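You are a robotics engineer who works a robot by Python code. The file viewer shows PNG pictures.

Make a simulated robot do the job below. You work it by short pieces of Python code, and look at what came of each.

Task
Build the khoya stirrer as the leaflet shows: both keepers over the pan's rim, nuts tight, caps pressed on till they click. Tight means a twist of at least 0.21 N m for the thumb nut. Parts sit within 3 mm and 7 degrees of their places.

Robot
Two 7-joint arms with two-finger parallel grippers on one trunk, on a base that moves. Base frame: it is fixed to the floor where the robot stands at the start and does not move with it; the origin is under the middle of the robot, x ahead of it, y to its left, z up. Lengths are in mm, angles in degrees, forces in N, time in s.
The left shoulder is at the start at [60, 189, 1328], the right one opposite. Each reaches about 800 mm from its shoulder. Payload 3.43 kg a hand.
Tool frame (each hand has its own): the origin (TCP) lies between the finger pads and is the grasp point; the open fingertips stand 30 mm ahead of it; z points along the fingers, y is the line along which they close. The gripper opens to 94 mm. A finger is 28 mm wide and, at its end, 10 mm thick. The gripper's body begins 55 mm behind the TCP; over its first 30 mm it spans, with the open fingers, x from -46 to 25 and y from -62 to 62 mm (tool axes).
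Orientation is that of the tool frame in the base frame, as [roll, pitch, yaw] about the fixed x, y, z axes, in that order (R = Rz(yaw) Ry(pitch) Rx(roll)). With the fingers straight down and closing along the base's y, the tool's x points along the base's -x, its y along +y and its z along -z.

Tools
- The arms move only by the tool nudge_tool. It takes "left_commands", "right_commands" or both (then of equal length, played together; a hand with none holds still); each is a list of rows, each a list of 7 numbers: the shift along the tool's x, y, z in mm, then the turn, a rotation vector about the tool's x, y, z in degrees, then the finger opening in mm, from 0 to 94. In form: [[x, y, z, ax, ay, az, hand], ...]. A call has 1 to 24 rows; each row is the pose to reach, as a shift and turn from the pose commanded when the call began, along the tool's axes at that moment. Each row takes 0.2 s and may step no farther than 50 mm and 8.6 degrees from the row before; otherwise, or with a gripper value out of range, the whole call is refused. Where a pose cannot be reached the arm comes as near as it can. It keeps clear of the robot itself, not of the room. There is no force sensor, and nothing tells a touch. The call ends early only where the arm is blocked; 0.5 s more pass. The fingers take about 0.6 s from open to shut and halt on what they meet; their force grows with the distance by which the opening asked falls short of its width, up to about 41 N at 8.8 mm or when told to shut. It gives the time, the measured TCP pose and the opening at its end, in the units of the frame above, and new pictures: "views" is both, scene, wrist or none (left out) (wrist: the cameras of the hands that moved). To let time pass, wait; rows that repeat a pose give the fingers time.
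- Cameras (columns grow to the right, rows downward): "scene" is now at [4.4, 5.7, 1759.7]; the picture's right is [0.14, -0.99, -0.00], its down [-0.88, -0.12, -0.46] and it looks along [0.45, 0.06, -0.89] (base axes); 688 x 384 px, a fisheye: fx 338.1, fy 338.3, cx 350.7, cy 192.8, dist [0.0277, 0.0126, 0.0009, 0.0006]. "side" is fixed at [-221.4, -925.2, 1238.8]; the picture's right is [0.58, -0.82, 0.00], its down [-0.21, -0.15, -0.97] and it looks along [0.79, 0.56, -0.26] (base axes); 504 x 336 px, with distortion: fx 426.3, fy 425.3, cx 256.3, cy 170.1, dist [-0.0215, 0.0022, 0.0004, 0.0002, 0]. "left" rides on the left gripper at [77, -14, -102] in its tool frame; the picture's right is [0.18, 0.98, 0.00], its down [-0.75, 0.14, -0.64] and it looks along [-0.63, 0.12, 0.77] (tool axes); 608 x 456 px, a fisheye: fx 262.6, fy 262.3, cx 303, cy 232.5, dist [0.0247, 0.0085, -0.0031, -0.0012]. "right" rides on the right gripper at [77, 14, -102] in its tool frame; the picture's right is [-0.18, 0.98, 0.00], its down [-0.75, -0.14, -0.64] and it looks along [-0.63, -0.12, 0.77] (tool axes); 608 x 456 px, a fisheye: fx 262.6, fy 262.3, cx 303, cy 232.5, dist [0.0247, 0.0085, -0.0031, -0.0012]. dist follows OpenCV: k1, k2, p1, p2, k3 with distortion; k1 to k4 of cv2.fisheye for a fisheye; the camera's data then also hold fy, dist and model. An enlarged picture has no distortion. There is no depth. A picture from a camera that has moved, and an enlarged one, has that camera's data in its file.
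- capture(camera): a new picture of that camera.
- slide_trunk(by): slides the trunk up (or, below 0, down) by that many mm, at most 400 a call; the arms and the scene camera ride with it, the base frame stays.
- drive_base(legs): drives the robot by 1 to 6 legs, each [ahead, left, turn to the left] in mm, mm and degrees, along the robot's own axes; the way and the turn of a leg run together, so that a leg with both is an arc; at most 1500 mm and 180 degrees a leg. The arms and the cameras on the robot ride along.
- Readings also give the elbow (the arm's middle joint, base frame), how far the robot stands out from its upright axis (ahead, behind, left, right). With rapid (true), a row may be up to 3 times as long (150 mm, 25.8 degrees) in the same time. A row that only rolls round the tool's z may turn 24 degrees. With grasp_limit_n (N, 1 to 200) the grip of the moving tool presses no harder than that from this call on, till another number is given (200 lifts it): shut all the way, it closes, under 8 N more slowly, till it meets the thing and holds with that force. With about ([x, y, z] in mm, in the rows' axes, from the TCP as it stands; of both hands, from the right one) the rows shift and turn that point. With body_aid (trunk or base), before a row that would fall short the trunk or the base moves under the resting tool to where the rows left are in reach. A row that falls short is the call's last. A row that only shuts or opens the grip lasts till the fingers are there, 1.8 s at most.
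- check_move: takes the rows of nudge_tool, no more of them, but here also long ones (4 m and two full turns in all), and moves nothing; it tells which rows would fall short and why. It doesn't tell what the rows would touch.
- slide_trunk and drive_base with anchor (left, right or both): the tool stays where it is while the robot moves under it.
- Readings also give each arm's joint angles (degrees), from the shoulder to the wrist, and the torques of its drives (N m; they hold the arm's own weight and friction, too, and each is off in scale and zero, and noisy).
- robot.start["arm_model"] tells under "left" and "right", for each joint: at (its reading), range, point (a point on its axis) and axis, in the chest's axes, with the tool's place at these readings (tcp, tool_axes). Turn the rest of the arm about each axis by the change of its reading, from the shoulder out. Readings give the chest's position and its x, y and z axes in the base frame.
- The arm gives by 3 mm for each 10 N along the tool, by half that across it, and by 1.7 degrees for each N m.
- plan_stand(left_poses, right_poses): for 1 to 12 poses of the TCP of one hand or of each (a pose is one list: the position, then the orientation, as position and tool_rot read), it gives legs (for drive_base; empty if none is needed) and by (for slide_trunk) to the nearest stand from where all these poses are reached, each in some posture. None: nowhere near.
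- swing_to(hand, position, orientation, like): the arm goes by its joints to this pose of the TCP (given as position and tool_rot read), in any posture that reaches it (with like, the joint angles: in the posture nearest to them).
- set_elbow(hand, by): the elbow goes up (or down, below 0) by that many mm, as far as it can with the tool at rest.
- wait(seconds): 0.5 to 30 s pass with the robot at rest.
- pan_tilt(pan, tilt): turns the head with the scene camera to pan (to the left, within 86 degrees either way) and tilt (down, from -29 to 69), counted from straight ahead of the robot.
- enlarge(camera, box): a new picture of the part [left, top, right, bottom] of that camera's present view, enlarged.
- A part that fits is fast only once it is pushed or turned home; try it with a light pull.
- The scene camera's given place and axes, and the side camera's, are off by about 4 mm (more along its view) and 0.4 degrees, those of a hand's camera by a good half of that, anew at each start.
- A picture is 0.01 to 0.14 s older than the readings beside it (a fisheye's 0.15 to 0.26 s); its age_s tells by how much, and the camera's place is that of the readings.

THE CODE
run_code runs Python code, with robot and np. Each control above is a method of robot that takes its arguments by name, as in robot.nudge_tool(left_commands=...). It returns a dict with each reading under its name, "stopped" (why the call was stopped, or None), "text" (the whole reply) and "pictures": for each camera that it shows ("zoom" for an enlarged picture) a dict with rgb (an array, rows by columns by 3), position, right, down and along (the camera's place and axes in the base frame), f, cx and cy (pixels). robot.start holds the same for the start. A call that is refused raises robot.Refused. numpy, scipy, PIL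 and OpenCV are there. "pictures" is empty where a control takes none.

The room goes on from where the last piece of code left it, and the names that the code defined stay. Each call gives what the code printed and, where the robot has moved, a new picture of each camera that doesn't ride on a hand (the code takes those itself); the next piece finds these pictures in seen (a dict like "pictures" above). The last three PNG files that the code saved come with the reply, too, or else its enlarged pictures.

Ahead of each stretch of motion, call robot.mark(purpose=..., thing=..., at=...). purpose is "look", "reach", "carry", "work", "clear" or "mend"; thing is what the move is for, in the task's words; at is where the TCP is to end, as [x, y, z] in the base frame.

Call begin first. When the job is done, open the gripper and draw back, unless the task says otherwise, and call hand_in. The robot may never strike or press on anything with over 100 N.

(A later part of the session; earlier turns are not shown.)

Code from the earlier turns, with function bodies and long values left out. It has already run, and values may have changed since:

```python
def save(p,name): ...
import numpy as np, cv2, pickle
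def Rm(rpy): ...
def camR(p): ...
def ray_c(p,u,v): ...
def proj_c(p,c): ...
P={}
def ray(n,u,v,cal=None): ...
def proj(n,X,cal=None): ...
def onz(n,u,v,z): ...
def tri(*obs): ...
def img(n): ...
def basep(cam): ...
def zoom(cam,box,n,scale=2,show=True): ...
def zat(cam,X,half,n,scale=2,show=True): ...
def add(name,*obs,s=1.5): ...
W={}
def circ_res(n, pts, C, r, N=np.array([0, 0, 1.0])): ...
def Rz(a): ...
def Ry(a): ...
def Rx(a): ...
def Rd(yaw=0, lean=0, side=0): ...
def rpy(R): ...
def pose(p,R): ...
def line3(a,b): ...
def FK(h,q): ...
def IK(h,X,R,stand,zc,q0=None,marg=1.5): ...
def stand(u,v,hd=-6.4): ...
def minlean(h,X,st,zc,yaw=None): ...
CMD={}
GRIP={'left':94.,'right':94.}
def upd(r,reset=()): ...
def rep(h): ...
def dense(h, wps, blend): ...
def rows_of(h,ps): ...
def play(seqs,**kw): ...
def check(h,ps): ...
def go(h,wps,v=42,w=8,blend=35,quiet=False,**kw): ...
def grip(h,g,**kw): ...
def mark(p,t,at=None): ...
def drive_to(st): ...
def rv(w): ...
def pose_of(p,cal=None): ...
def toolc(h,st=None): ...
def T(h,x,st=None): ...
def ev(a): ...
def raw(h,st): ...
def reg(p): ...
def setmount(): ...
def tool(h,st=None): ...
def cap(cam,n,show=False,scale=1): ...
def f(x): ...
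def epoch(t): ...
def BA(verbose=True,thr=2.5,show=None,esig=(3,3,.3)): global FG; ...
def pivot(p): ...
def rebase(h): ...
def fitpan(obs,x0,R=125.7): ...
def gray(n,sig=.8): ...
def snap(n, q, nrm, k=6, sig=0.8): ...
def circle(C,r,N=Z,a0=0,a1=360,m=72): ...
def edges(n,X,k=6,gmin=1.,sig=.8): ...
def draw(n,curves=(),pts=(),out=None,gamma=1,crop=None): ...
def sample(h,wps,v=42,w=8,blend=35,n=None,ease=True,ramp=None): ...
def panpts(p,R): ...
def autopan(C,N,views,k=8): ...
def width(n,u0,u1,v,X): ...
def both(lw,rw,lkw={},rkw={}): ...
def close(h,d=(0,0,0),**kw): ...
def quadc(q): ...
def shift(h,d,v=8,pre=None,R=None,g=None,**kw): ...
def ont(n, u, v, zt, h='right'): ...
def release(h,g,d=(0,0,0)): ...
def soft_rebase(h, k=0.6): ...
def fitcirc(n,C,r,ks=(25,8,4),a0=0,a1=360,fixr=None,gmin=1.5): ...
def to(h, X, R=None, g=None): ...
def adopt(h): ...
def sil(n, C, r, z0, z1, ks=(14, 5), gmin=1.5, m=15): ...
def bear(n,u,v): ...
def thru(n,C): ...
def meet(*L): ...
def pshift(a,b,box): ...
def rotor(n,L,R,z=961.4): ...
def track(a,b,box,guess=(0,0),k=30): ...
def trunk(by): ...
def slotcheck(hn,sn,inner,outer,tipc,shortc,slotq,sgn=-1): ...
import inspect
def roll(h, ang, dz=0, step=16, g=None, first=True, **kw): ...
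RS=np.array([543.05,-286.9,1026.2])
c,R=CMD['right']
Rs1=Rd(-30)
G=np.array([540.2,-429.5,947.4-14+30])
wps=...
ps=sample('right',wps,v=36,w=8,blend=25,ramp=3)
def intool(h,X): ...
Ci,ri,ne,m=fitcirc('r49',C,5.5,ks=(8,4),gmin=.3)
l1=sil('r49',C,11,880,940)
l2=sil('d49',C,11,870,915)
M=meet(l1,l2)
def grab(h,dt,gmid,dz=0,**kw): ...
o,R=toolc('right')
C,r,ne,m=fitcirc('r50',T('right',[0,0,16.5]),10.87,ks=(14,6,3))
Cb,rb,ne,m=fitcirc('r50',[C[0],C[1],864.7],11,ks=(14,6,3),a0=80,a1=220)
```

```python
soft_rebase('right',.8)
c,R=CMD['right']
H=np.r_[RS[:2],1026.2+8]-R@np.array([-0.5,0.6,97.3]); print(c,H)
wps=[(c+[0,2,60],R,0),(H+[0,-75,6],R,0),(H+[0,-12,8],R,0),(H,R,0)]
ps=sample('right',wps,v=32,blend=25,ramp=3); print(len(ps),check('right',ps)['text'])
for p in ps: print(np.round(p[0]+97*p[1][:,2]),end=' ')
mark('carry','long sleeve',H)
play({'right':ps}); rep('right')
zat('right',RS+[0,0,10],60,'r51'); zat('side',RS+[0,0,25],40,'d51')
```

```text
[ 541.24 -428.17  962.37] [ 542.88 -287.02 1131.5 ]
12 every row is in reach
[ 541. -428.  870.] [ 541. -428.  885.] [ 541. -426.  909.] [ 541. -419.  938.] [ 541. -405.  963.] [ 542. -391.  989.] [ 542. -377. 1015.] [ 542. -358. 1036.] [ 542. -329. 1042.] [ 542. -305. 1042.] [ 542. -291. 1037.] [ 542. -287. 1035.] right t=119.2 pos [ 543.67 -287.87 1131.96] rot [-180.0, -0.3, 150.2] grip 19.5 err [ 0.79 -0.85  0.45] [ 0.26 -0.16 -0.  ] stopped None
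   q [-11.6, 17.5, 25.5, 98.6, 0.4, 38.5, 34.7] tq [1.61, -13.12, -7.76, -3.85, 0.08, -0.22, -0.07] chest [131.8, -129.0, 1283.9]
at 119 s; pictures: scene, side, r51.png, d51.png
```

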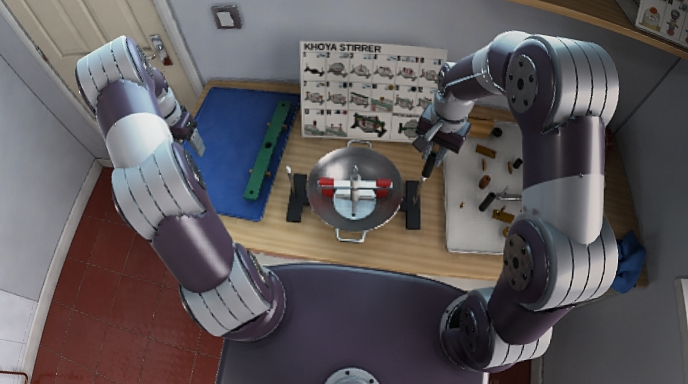

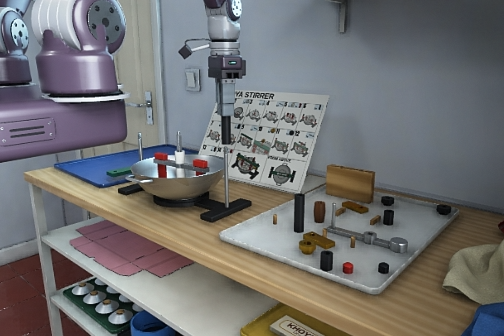

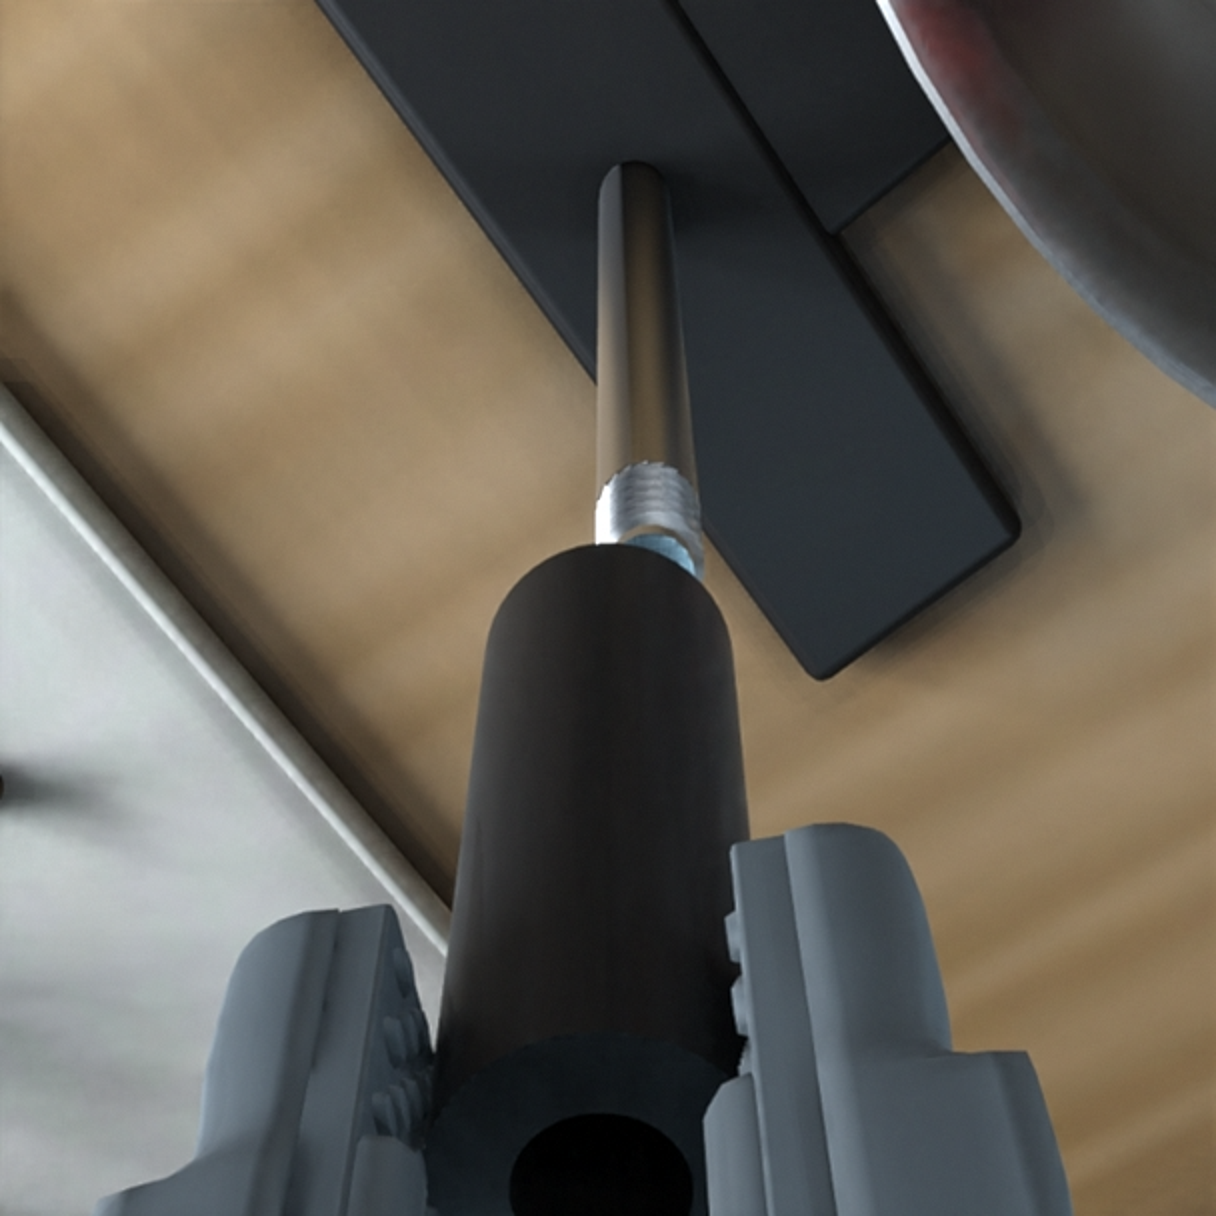

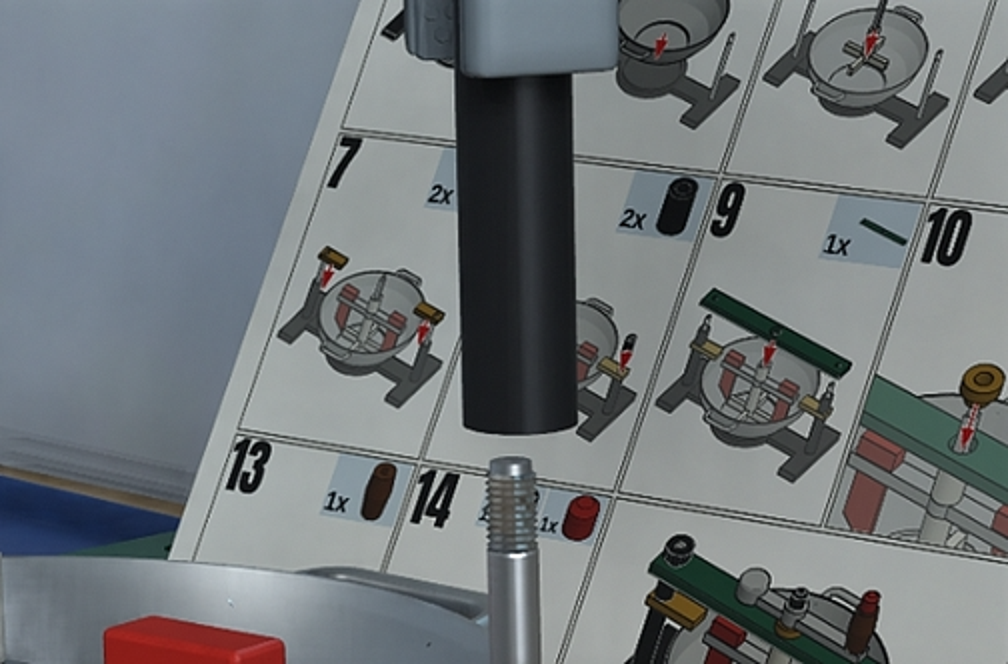

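```python
def mid(n,u0,u1,v,v1=None):
    a=ray(n,u0,v)[1];b=ray(n,u1,v if v1 is None else v1)[1];o=ray(n,u0,v)[0]
    a=a[:2]/np.linalg.norm(a[:2]);b=b[:2]/np.linalg.norm(b[:2]);d=a+b;d/=np.linalg.norm(d)
    return o[:2],np.array([-d[1],d[0]])
st=meet(mid('r51',596,703,520),sil('d51',RS,4.7,990,1008)); print('stud',st, meet(sil('r51',RS,4.7,890,930),sil('d51',RS,4.7,990,1008)))
c0=T('right',[-0.5,0.6,97.3])
lo=meet(sil('r51',c0,10.87,1036,1050),sil('d51',c0,10.87,1036,1050)); hi=meet(sil('r51',c0,10.87,1070,1088),sil('d51',c0,10.87,1075,1092))
print('lo',lo,'hi',hi)
Cb,rb,ne,m=fitcirc('r51',np.r_[lo[:2],c0[2]],10.87,ks=(14,6,3),a0=80,a1=220); print(Cb,rb,m)
print(proj('d51',RS),proj('d51',c0))
```

```text
sil d51 r 4.95 mad [0.05 0.  ] 29
  sil r51 r 4.48 mad [0.   0.25] 19
  sil d51 r 4.95 mad [0.05 0.  ] 29
stud [ 546.63 -283.65    0.  ] [ 541.9 -287.6    0. ]
  sil r51 r 10.89 mad [0.02 0.04] 30
  sil d51 r 10.89 mad [0.05 0.05] 30
  sil r51 r 11.27 mad [0.03 0.04] 27
  sil d51 r 10.94 mad [0.05 0.  ] 30
lo [ 544.84 -287.88    0.  ] hi [ 544.98 -288.06    0.  ]
[ 544.03 -287.12 1034.66] 10.84097021748854 0.007468906769740699
[511.03 460.82] [515.07 416.49]
at 119 s; pictures: none, as the robot has not moved
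```

```python
zat('scene',RS+[0,0,-10],36,'s52',show=False); zat('right',RS+[0,0,-10],40,'r52',show=False)
vl=lambda C,z0,z1:[np.r_[C[:2],z0],np.r_[C[:2],z1]]
draw('s52',[vl(RS,876,1026),vl(c0,1034,1100),circle(np.r_[RS[:2],876],4.7)],[RS])
draw('r52',[vl(RS,876,1026),vl(c0,1034,1100),circle(np.r_[RS[:2],876],4.7)],[RS])
```

```text
at 119 s; pictures: s52.png, r52.png
```

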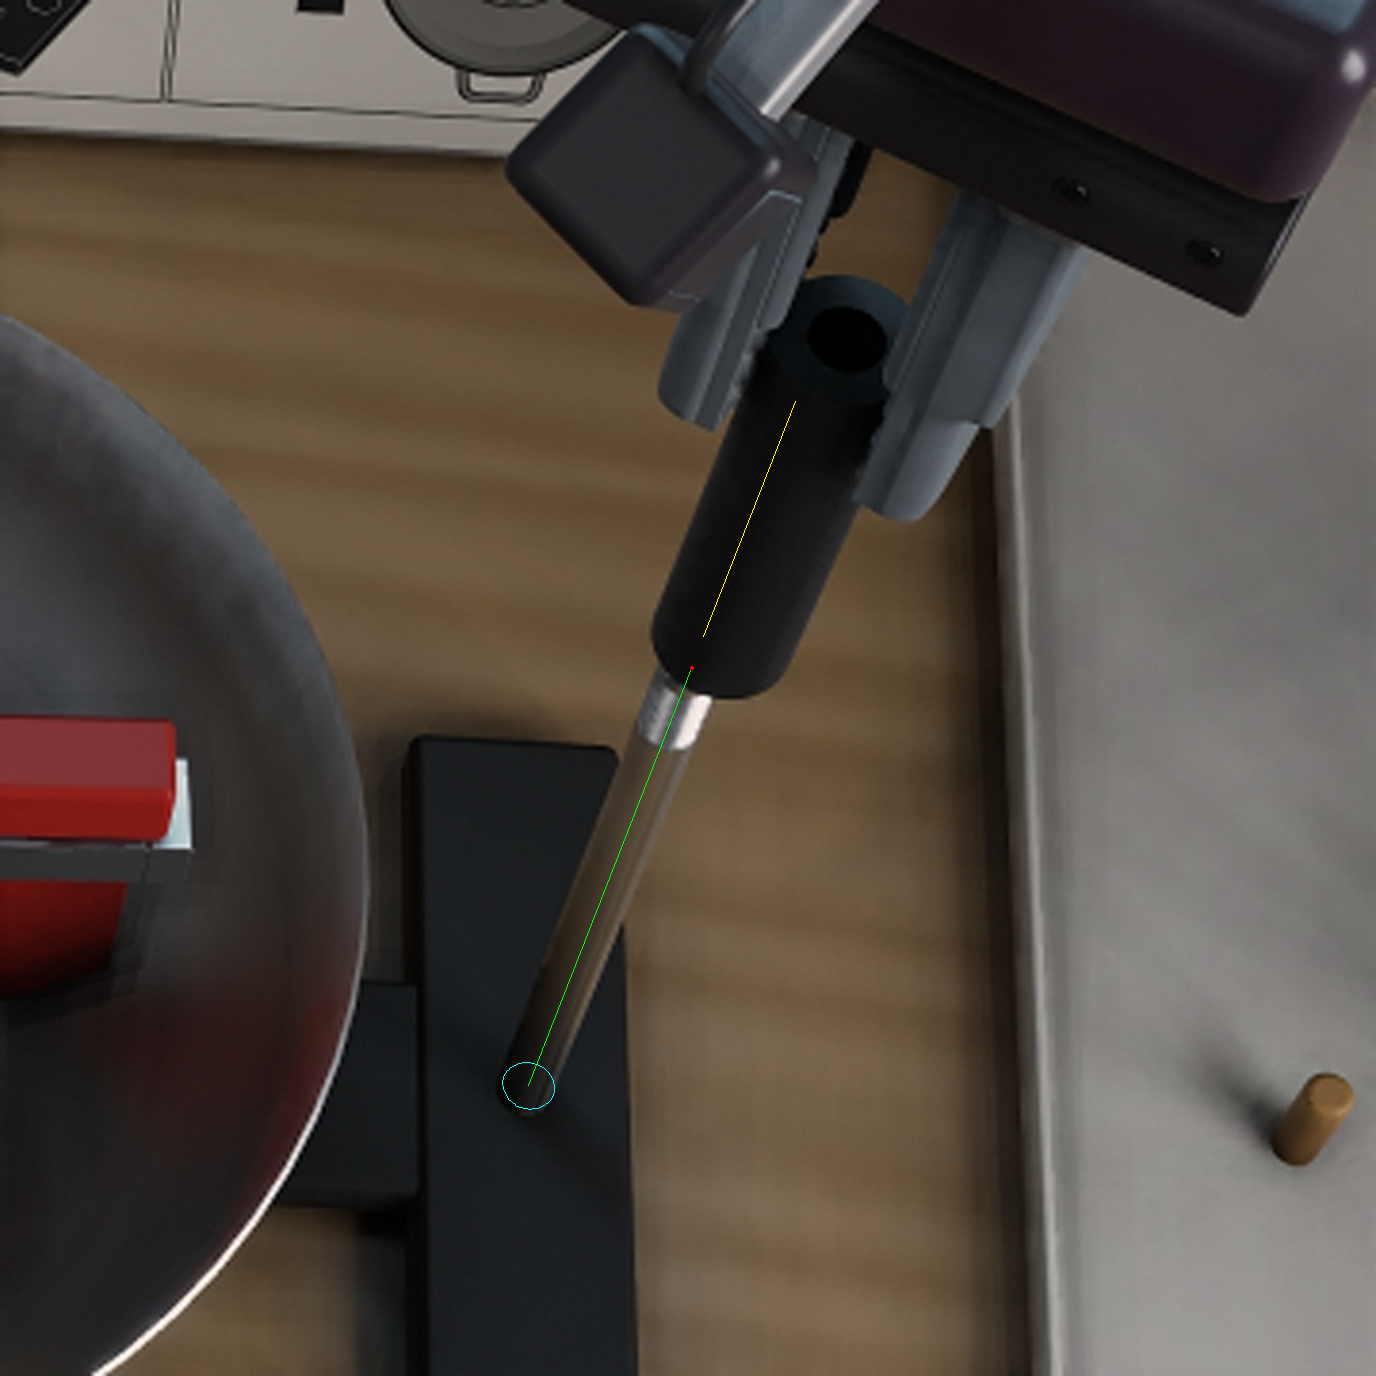

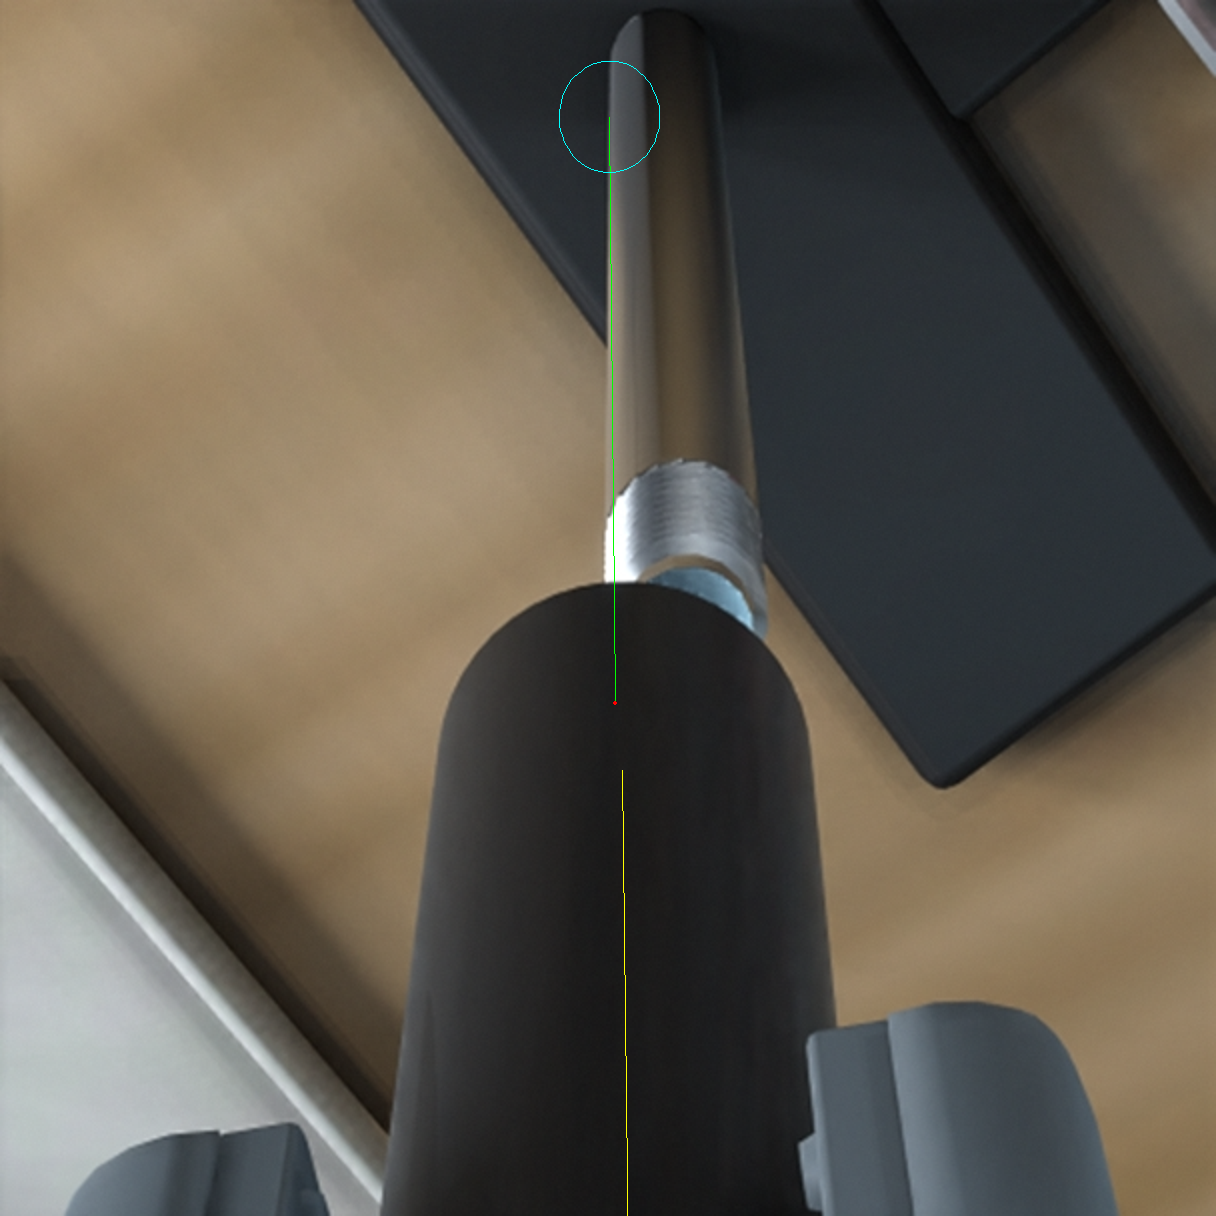

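```python
def mid2(n,p,q): return mid(n,p[0],q[0],p[1],q[1])
def rel(X,*pairs):
    # pairs of (line of held part, line of target) seen in the same picture -> shift that the part needs
    A=[];b=[];X=np.array(X)[:2]
    for lp,lt in pairs:
        s=np.sign(lp[1]@lt[1]); dp=(lp[0]-X)@lp[1]; dt=(lt[0]-X)@lt[1]*s
        A.append(lp[1]); b.append(dt-dp)
    A=np.array(A);b=np.array(b);x=np.linalg.lstsq(A,b,rcond=None)[0]
    print('offsets',b,'-> shift',x,'res',A@x-b); return x
d=rel(RS,(sil('r52',c0,10.87,1036,1050),mid2('r52',(604,560),(763,540))),(sil('d51',c0,10.87,1036,1050),sil('d51',RS,4.7,990,1008)),(mid2('s52',(655,620),(787,670)),mid2('s52',(638,722),(701,735))))
print('tilt in scene', rel(RS,(mid2('s52',(655,620),(787,670)),mid2('s52',(714,470),(851,520))),(sil('d51',c0,10.87,1036,1050),sil('d51',c0,10.87,1075,1092))))
```

```text
sil r52 r 10.88 mad [0.04 0.04] 30
  sil d51 r 10.89 mad [0.05 0.05] 30
  sil d51 r 4.95 mad [0.05 0.  ] 29
offsets [4.24 2.11 2.65] -> shift [1.22 3.39] res [-0.85 -0.28  0.94]
  sil d51 r 10.89 mad [0.05 0.05] 30
  sil d51 r 10.94 mad [0.05 0.  ] 30
offsets [-0.25 -0.22] -> shift [ 0.02 -0.27] res [0. 0.]
tilt in scene [ 0.02 -0.27]
at 119 s; pictures: none, as the robot has not moved
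```

```python
zat('scene',RS+[0,0,5],18,'s53',show=False)
ls=sil('s53',c0+[0,-2,0],10.87,1036,1060,ks=(25,8)); lt=sil('s53',RS,4.8,985,1020,ks=(12,6))
d=rel(RS,(sil('r52',c0,10.87,1036,1050),mid2('r52',(604,560),(763,540))),(sil('d51',c0,10.87,1036,1050),sil('d51',RS,4.7,990,1008)),(ls,lt))
draw('s53',[vl(ls[0],1000,1100),vl(lt[0],950,1060)],gamma=.7)
```

```text
sil s53 r 10.90 mad [0.08 0.07] 30
  sil s53 r 4.35 mad [0.06 0.43] 29
  sil r52 r 10.88 mad [0.04 0.04] 30
  sil d51 r 10.89 mad [0.05 0.05] 30
  sil d51 r 4.95 mad [0.05 0.  ] 29
offsets [4.24 2.11 3.66] -> shift [1.47 3.8 ] res [-0.37 -0.12  0.41]
at 119 s; pictures: s53.png
```

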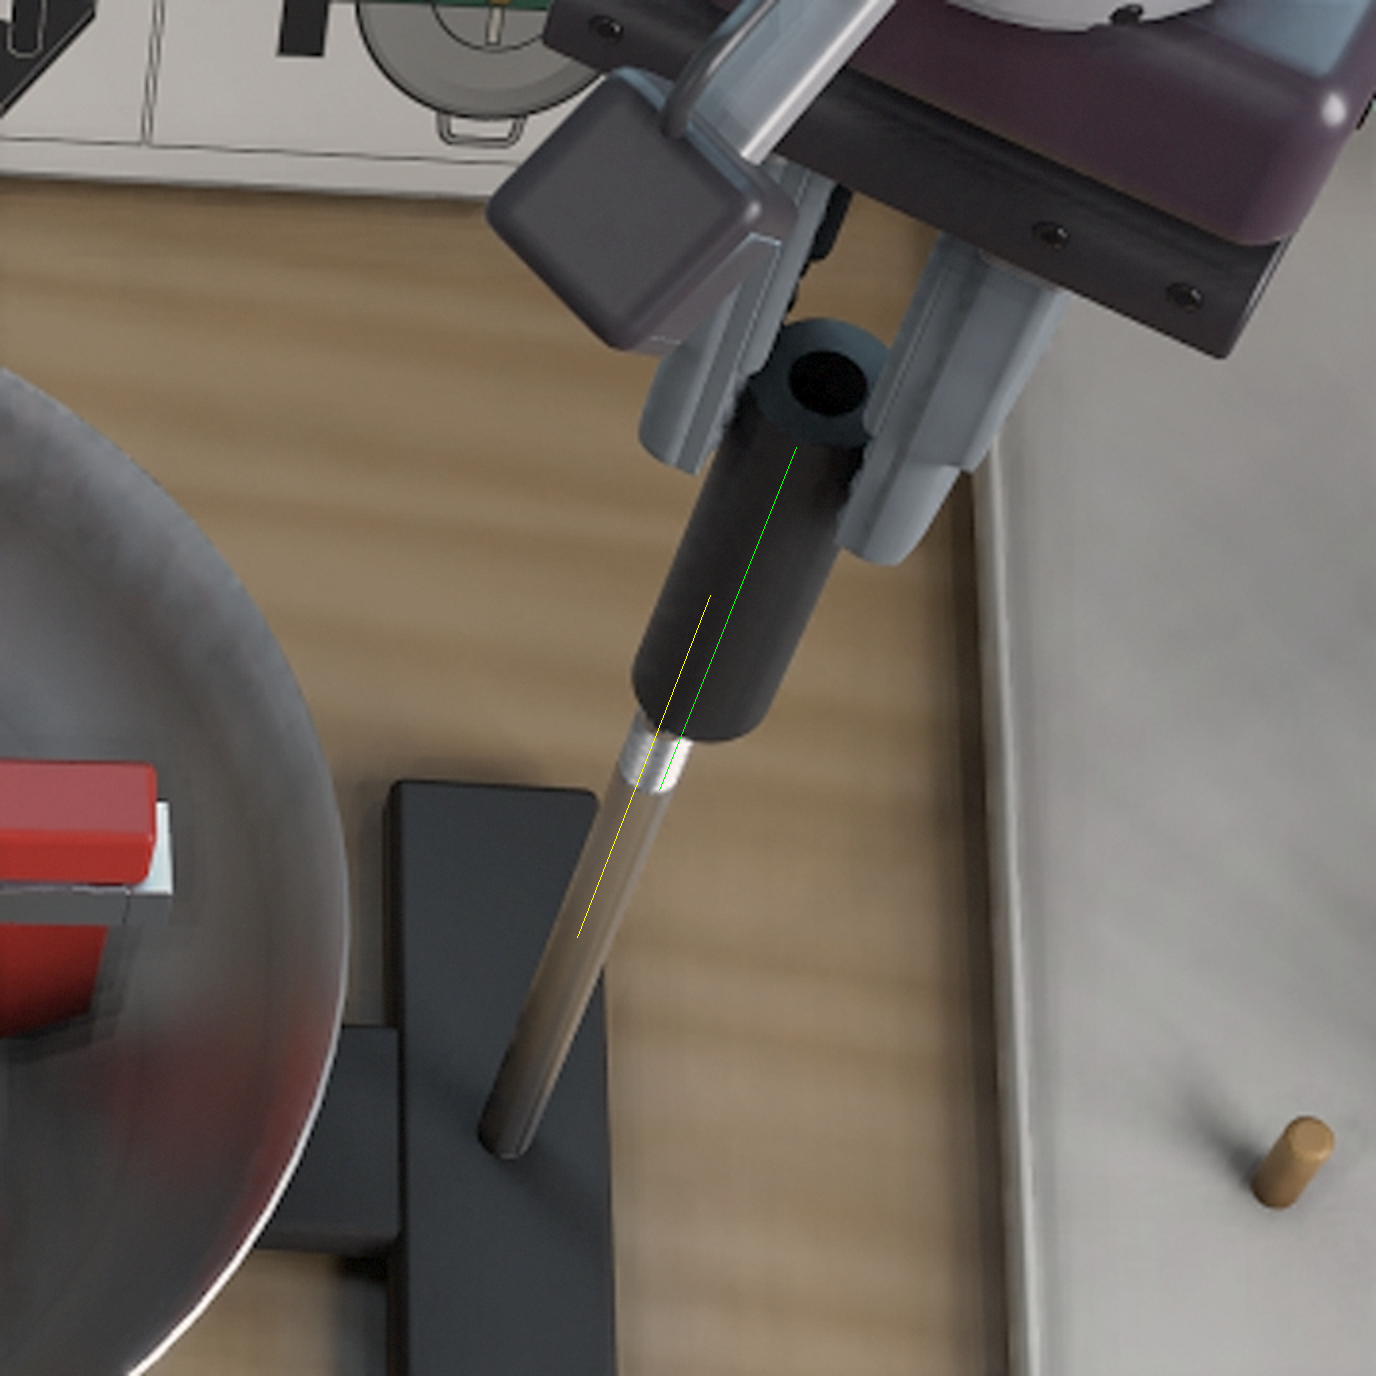

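```python
for n in ('r51','d51','s52','r52','s53'): print(n,{k:v for k,v in P[n].items() if k not in('rgb',) and not isinstance(v,dict)})
r=robot.capture(camera='right'); print(r['text'])
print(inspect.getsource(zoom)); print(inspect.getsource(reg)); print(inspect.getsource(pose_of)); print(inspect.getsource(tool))
```

```text
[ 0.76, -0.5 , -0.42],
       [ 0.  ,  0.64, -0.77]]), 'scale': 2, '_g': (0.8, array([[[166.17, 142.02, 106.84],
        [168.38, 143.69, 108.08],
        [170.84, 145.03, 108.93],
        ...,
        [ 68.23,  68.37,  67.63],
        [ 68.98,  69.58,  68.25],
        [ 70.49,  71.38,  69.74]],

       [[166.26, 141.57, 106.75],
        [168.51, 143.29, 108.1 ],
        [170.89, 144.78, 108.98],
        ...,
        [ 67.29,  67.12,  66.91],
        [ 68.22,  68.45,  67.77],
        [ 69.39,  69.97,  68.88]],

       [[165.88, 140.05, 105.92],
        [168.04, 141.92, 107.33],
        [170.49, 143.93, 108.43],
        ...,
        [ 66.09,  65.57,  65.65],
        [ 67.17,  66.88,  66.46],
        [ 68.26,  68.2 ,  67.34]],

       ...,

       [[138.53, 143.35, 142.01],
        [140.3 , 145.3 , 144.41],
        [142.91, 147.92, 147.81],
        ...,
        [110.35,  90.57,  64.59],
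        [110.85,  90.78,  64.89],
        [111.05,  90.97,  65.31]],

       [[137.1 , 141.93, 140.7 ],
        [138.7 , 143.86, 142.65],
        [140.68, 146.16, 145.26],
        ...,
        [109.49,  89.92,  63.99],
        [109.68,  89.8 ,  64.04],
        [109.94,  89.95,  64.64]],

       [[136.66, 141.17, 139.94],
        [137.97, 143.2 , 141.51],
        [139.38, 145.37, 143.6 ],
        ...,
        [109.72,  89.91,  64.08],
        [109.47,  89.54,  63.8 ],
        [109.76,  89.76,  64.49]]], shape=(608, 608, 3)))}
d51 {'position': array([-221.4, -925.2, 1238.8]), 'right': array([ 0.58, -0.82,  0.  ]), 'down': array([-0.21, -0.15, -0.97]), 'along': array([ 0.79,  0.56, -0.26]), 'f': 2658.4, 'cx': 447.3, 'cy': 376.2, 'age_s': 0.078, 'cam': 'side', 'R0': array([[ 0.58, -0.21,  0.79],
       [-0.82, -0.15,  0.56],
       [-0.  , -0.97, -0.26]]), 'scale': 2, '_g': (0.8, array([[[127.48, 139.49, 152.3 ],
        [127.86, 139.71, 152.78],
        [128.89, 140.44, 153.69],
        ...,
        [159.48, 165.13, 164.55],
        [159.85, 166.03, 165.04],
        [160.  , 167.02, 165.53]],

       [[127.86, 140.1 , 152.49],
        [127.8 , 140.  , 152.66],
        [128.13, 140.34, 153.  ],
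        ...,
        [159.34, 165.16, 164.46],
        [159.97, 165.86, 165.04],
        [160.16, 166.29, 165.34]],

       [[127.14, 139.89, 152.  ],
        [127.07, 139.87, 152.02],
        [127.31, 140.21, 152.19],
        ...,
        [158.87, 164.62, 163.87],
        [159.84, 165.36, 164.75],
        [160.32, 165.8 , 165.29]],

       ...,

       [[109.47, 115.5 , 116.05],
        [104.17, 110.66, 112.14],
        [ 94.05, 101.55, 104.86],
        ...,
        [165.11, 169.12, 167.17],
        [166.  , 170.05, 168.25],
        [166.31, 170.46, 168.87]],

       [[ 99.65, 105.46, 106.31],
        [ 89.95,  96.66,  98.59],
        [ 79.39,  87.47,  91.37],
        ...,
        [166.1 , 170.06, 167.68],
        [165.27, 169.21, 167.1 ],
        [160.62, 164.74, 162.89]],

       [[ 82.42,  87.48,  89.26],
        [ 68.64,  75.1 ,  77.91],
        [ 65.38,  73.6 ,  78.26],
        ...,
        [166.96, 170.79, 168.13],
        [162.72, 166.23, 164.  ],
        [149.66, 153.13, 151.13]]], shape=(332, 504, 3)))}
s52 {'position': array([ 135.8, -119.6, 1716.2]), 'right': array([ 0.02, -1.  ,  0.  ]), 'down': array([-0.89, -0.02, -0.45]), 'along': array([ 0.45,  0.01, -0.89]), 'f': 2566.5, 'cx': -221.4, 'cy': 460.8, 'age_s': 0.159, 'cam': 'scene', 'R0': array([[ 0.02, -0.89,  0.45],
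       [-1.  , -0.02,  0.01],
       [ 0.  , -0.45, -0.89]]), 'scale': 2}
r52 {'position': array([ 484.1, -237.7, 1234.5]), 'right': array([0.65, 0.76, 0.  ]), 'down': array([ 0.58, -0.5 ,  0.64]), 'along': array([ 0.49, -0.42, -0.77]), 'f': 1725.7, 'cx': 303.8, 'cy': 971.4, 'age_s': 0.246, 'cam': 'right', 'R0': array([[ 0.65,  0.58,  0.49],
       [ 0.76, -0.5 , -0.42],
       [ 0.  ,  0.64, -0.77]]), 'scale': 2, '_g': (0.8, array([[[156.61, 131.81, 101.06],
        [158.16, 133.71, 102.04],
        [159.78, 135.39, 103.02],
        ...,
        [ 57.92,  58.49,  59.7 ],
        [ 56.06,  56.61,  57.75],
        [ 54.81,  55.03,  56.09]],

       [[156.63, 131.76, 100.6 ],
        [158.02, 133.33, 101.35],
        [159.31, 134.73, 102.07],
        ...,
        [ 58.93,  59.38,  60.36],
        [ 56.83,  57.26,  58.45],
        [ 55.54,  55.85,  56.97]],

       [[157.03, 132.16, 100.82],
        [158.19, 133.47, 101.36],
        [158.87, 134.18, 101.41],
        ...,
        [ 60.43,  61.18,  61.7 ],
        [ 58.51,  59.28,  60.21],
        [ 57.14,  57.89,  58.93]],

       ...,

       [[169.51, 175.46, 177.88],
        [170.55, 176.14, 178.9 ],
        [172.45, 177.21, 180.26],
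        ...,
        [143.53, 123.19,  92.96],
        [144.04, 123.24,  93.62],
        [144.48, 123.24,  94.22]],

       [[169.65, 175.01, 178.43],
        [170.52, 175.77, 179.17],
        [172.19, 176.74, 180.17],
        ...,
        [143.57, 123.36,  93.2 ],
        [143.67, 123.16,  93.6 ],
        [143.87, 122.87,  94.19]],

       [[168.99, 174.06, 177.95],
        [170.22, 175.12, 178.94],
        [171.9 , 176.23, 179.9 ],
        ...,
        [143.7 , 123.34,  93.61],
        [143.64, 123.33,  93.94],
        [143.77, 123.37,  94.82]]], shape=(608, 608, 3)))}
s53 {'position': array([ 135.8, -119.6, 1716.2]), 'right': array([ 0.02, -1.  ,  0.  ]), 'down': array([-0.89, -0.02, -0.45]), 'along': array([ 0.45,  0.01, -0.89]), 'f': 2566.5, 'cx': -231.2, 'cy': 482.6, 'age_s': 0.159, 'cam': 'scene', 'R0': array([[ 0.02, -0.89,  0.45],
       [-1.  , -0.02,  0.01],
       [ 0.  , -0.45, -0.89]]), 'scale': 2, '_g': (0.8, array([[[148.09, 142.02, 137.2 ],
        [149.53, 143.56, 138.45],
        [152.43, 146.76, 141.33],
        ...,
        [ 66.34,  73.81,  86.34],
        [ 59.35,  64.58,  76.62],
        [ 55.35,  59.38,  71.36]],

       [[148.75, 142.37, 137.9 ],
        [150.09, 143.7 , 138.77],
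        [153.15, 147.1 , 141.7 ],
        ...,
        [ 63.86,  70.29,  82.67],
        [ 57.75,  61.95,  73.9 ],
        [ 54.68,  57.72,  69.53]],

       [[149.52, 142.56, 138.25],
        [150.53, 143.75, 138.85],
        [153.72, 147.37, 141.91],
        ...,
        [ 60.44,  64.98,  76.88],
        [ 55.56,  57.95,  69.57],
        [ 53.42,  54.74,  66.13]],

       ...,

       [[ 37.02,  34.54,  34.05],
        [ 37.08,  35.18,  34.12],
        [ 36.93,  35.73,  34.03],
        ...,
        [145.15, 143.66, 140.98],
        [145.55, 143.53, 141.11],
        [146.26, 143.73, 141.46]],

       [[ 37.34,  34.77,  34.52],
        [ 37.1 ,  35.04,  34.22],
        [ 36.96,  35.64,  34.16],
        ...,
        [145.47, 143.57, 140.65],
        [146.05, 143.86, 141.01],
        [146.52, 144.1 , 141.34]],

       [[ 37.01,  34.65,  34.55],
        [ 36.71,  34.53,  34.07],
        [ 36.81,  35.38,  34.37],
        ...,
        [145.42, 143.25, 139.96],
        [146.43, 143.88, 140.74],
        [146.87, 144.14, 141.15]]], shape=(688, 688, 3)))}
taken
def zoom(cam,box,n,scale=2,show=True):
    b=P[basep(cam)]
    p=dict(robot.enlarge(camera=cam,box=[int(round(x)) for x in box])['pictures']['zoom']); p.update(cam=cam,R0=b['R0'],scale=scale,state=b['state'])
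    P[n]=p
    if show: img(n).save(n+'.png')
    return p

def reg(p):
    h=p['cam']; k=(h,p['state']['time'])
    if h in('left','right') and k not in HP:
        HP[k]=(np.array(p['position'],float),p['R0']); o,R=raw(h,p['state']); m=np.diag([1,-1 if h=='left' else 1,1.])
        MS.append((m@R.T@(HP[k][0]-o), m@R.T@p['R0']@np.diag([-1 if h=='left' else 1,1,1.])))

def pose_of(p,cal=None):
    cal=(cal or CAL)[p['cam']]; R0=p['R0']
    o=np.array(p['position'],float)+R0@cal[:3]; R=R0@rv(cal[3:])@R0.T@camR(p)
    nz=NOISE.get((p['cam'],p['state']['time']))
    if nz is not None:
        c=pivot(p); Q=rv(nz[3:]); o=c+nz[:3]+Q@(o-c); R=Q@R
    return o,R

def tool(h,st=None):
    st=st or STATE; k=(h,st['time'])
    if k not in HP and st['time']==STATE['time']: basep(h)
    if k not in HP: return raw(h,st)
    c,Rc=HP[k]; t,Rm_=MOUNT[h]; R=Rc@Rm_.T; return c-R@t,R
at 119 s; pictures: none, as the robot has not moved
```

```python
upd(robot.wait(seconds=0.5)); rep('right')
zat('right',RS+[0,0,-10],40,'r54'); zat('side',RS+[0,0,25],40,'d54'); zat('scene',RS+[0,0,-10],36,'s54')
```

```text
right t=119.7 pos [ 543.72 -288.03 1131.97] rot [179.9, -0.3, 150.2] grip 19.5 err [ 0.84 -1.01  0.47] [ 0.28 -0.18  0.  ] stopped None
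   q [-11.5, 17.5, 25.5, 98.6, 0.4, 38.5, 34.6] tq [1.1, -12.66, -7.72, -4.26, -0.04, -0.17, -0.06] chest [131.7, -129.0, 1283.9]
at 120 s; pictures: scene, side, r54.png, d54.png, s54.png
```

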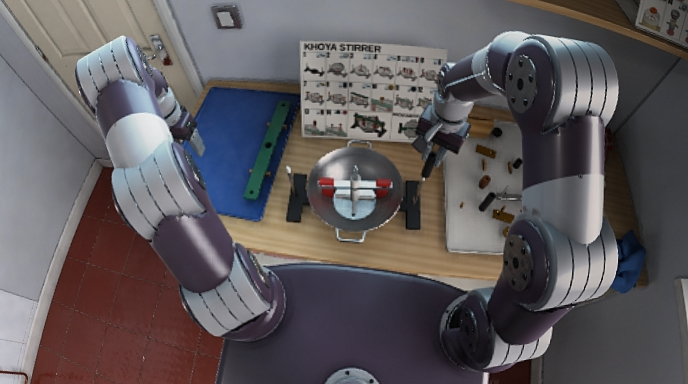

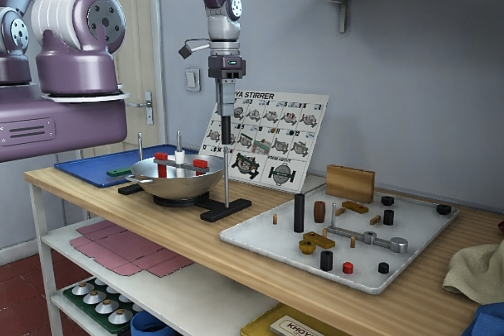

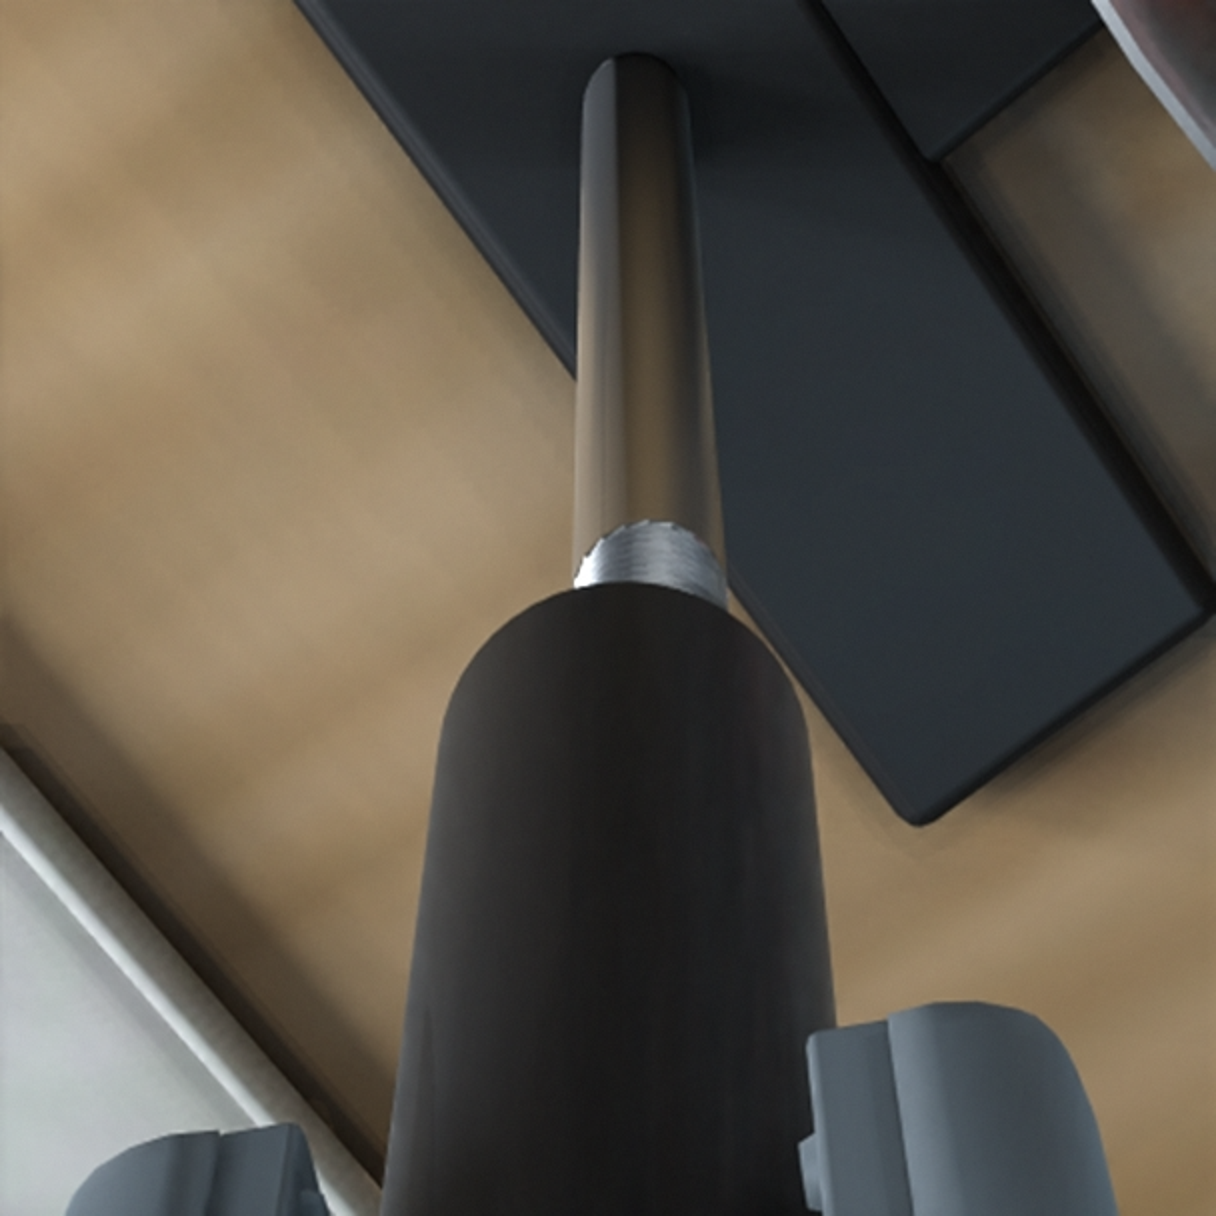

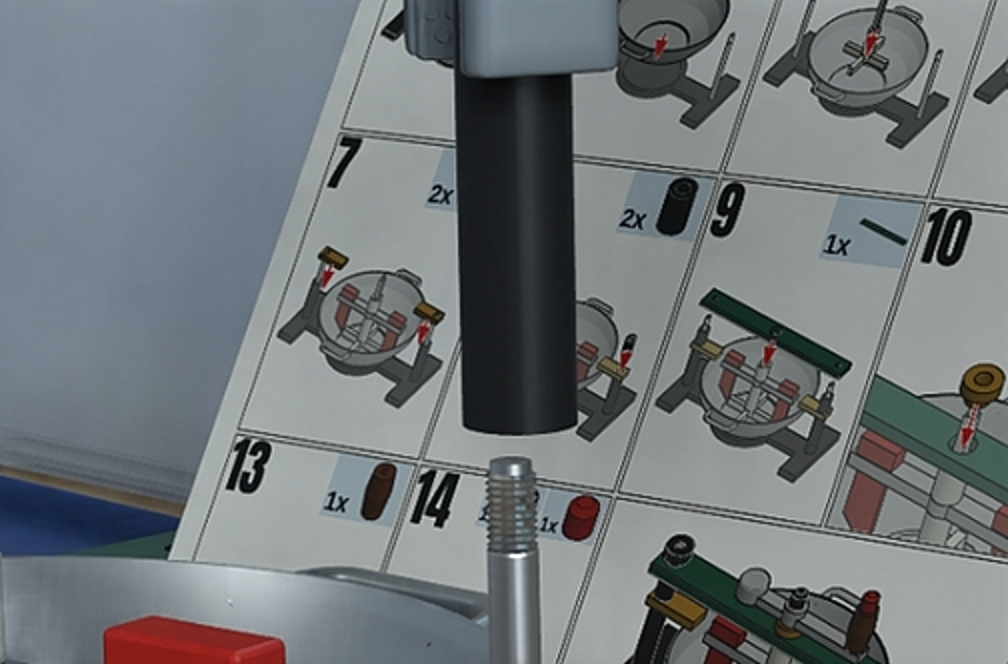

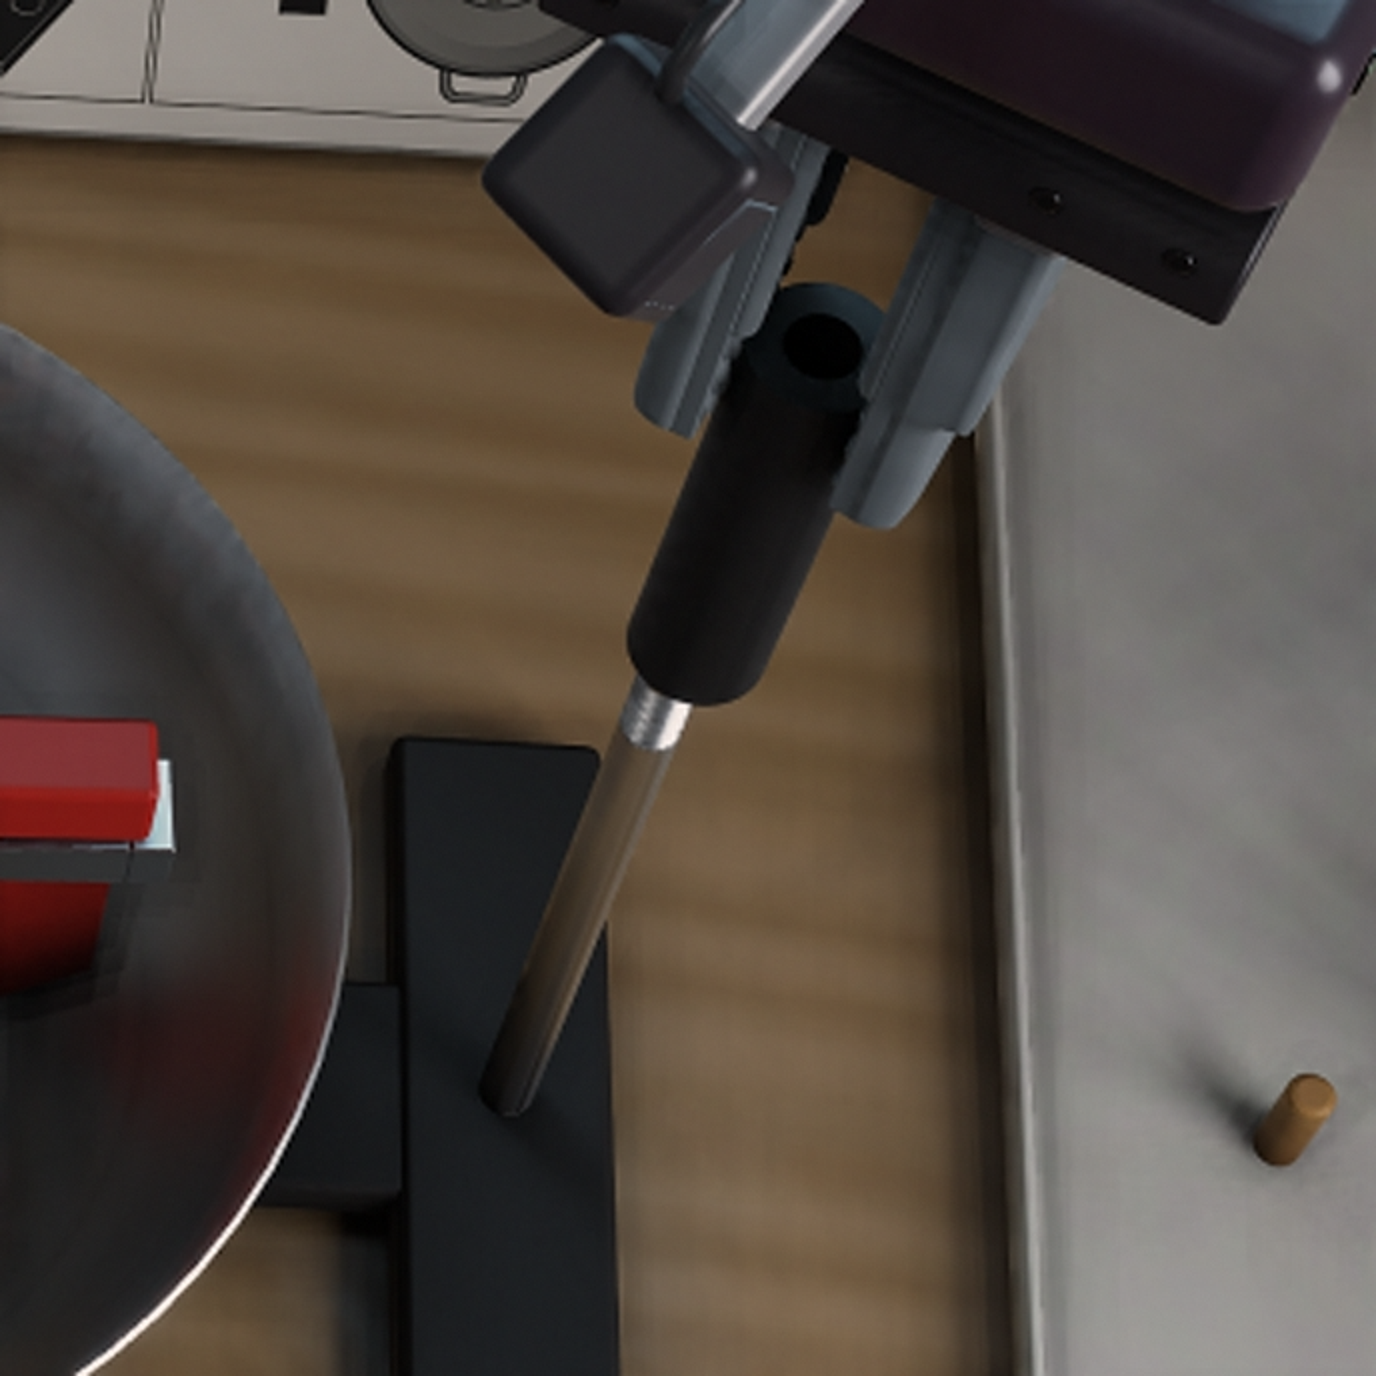

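```python
d=rel(RS,(sil('r54',c0,10.87,1036,1050),mid2('r54',(574,570),(726,580))),(sil('d54',c0,10.87,1036,1050),sil('d54',RS,4.7,990,1008)),(sil('s54',c0+[0,-2,0],10.87,1036,1060,ks=(25,8)),mid2('s54',(621,724),(683,738))))
_sample=sample
def sample(h,wps,v=42,w=8,blend=35,n=None,ease=True,ramp=None,tail=0):
    # tail: ease out over further, ever smaller steps so that the pictures show the hand at rest
    if not tail: return _sample(h,wps,v,w,blend,n,ease,ramp)
    X,Rs,G=dense(h,wps,blend)
    dr=(Rs[:-1].inv()*Rs[1:]).as_rotvec(degrees=True)
    c=np.r_[0,np.cumsum(np.maximum.reduce([np.linalg.norm(np.diff(X,axis=0),axis=1)/v,np.linalg.norm(dr,axis=1)/w,np.abs(np.diff(G))/30,np.full(len(dr),1e-9)]))]
    tot=c[-1]; up=[.25,.65]; dn=[.7,.4,.16,.04,.004]
    m=max(0,int(np.ceil(tot-sum(up)-sum(dn)))); wt=np.array(up+[1]*m+dn)
    if tot<1.5: wt=np.array([.5,.6,.3,.06,.005])
    k=np.cumsum(wt)/wt.sum()*tot; idx=np.clip(np.searchsorted(c,k-1e-9),0,len(X)-1); idx[-1]=len(X)-1
    return [(X[i],Rs[int(i)].as_matrix(),G[i]) for i in idx]
```

```text
sil r54 r 10.87 mad [0.04 0.04] 30
  sil d54 r 10.87 mad [0.05 0.05] 30
  sil d54 r 4.94 mad [0.02 0.  ] 29
  sil s54 r 10.91 mad [0.08 0.11] 30
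offsets [1.96 2.02 1.77] -> shift [-0.2   2.34] res [-0.28 -0.09  0.31]
at 120 s; pictures: none, as the robot has not moved
```

```python
def step(h,d,pre=0,n=3,R=None,**kw):
    # small lateral correction first, then a gentle vertical move that eases out
    c,Rc=CMD[h]; R=Rc if R is None else R; d=np.array(d,float); g=GRIP[h]
    f={2:[.8,1],3:[.6,.97,1],4:[.4,.85,.99,1],5:[.3,.65,.92,.995,1]}[n]
    ps=([(c+np.r_[d[:2],pre],R,g)] if np.any(d[:2]) or R is not Rc else [])+[(c+np.r_[d[:2],pre+(d[2]-pre)*x],R,g) for x in f]
    ok=play({h:ps},**kw); rep(h); return ok
step('right',[-0.2,2.5,-8.5])
zat('right',RS+[0,0,-10],40,'r55'); zat('side',RS+[0,0,25],40,'d55')
c0=T('right',[-0.5,0.6,97.3])
print(sil('r55',c0,10.87,1030,1045),sil('d55',c0,10.87,1030,1045),sil('d55',RS,4.7,990,1008))
```

```text
right t=121.0 pos [ 541.81 -285.41 1125.85] rot [179.9, -0.2, 150.2] grip 19.5 err [-0.87 -0.89  2.85] [ 0.26 -0.15  0.05] stopped None
   q [-12.1, 18.0, 26.1, 98.7, 0.4, 37.3, 35.1] tq [1.3, -12.15, -8.16, -4.37, 0.0, -0.07, -0.09] chest [131.6, -128.9, 1283.9]
  sil r55 r 10.89 mad [0.05 0.05] 30
  sil d55 r 10.92 mad [0.05 0.05] 30
  sil d55 r 4.95 mad [0.02 0.  ] 29
(array([ 542.25, -284.83]), array([0.64, 0.77])) (array([ 542.43, -285.06]), array([-0.64,  0.77])) (array([ 542.92, -286.74]), array([-0.64,  0.77]))
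at 121 s; pictures: scene, side, r55.png, d55.png
```

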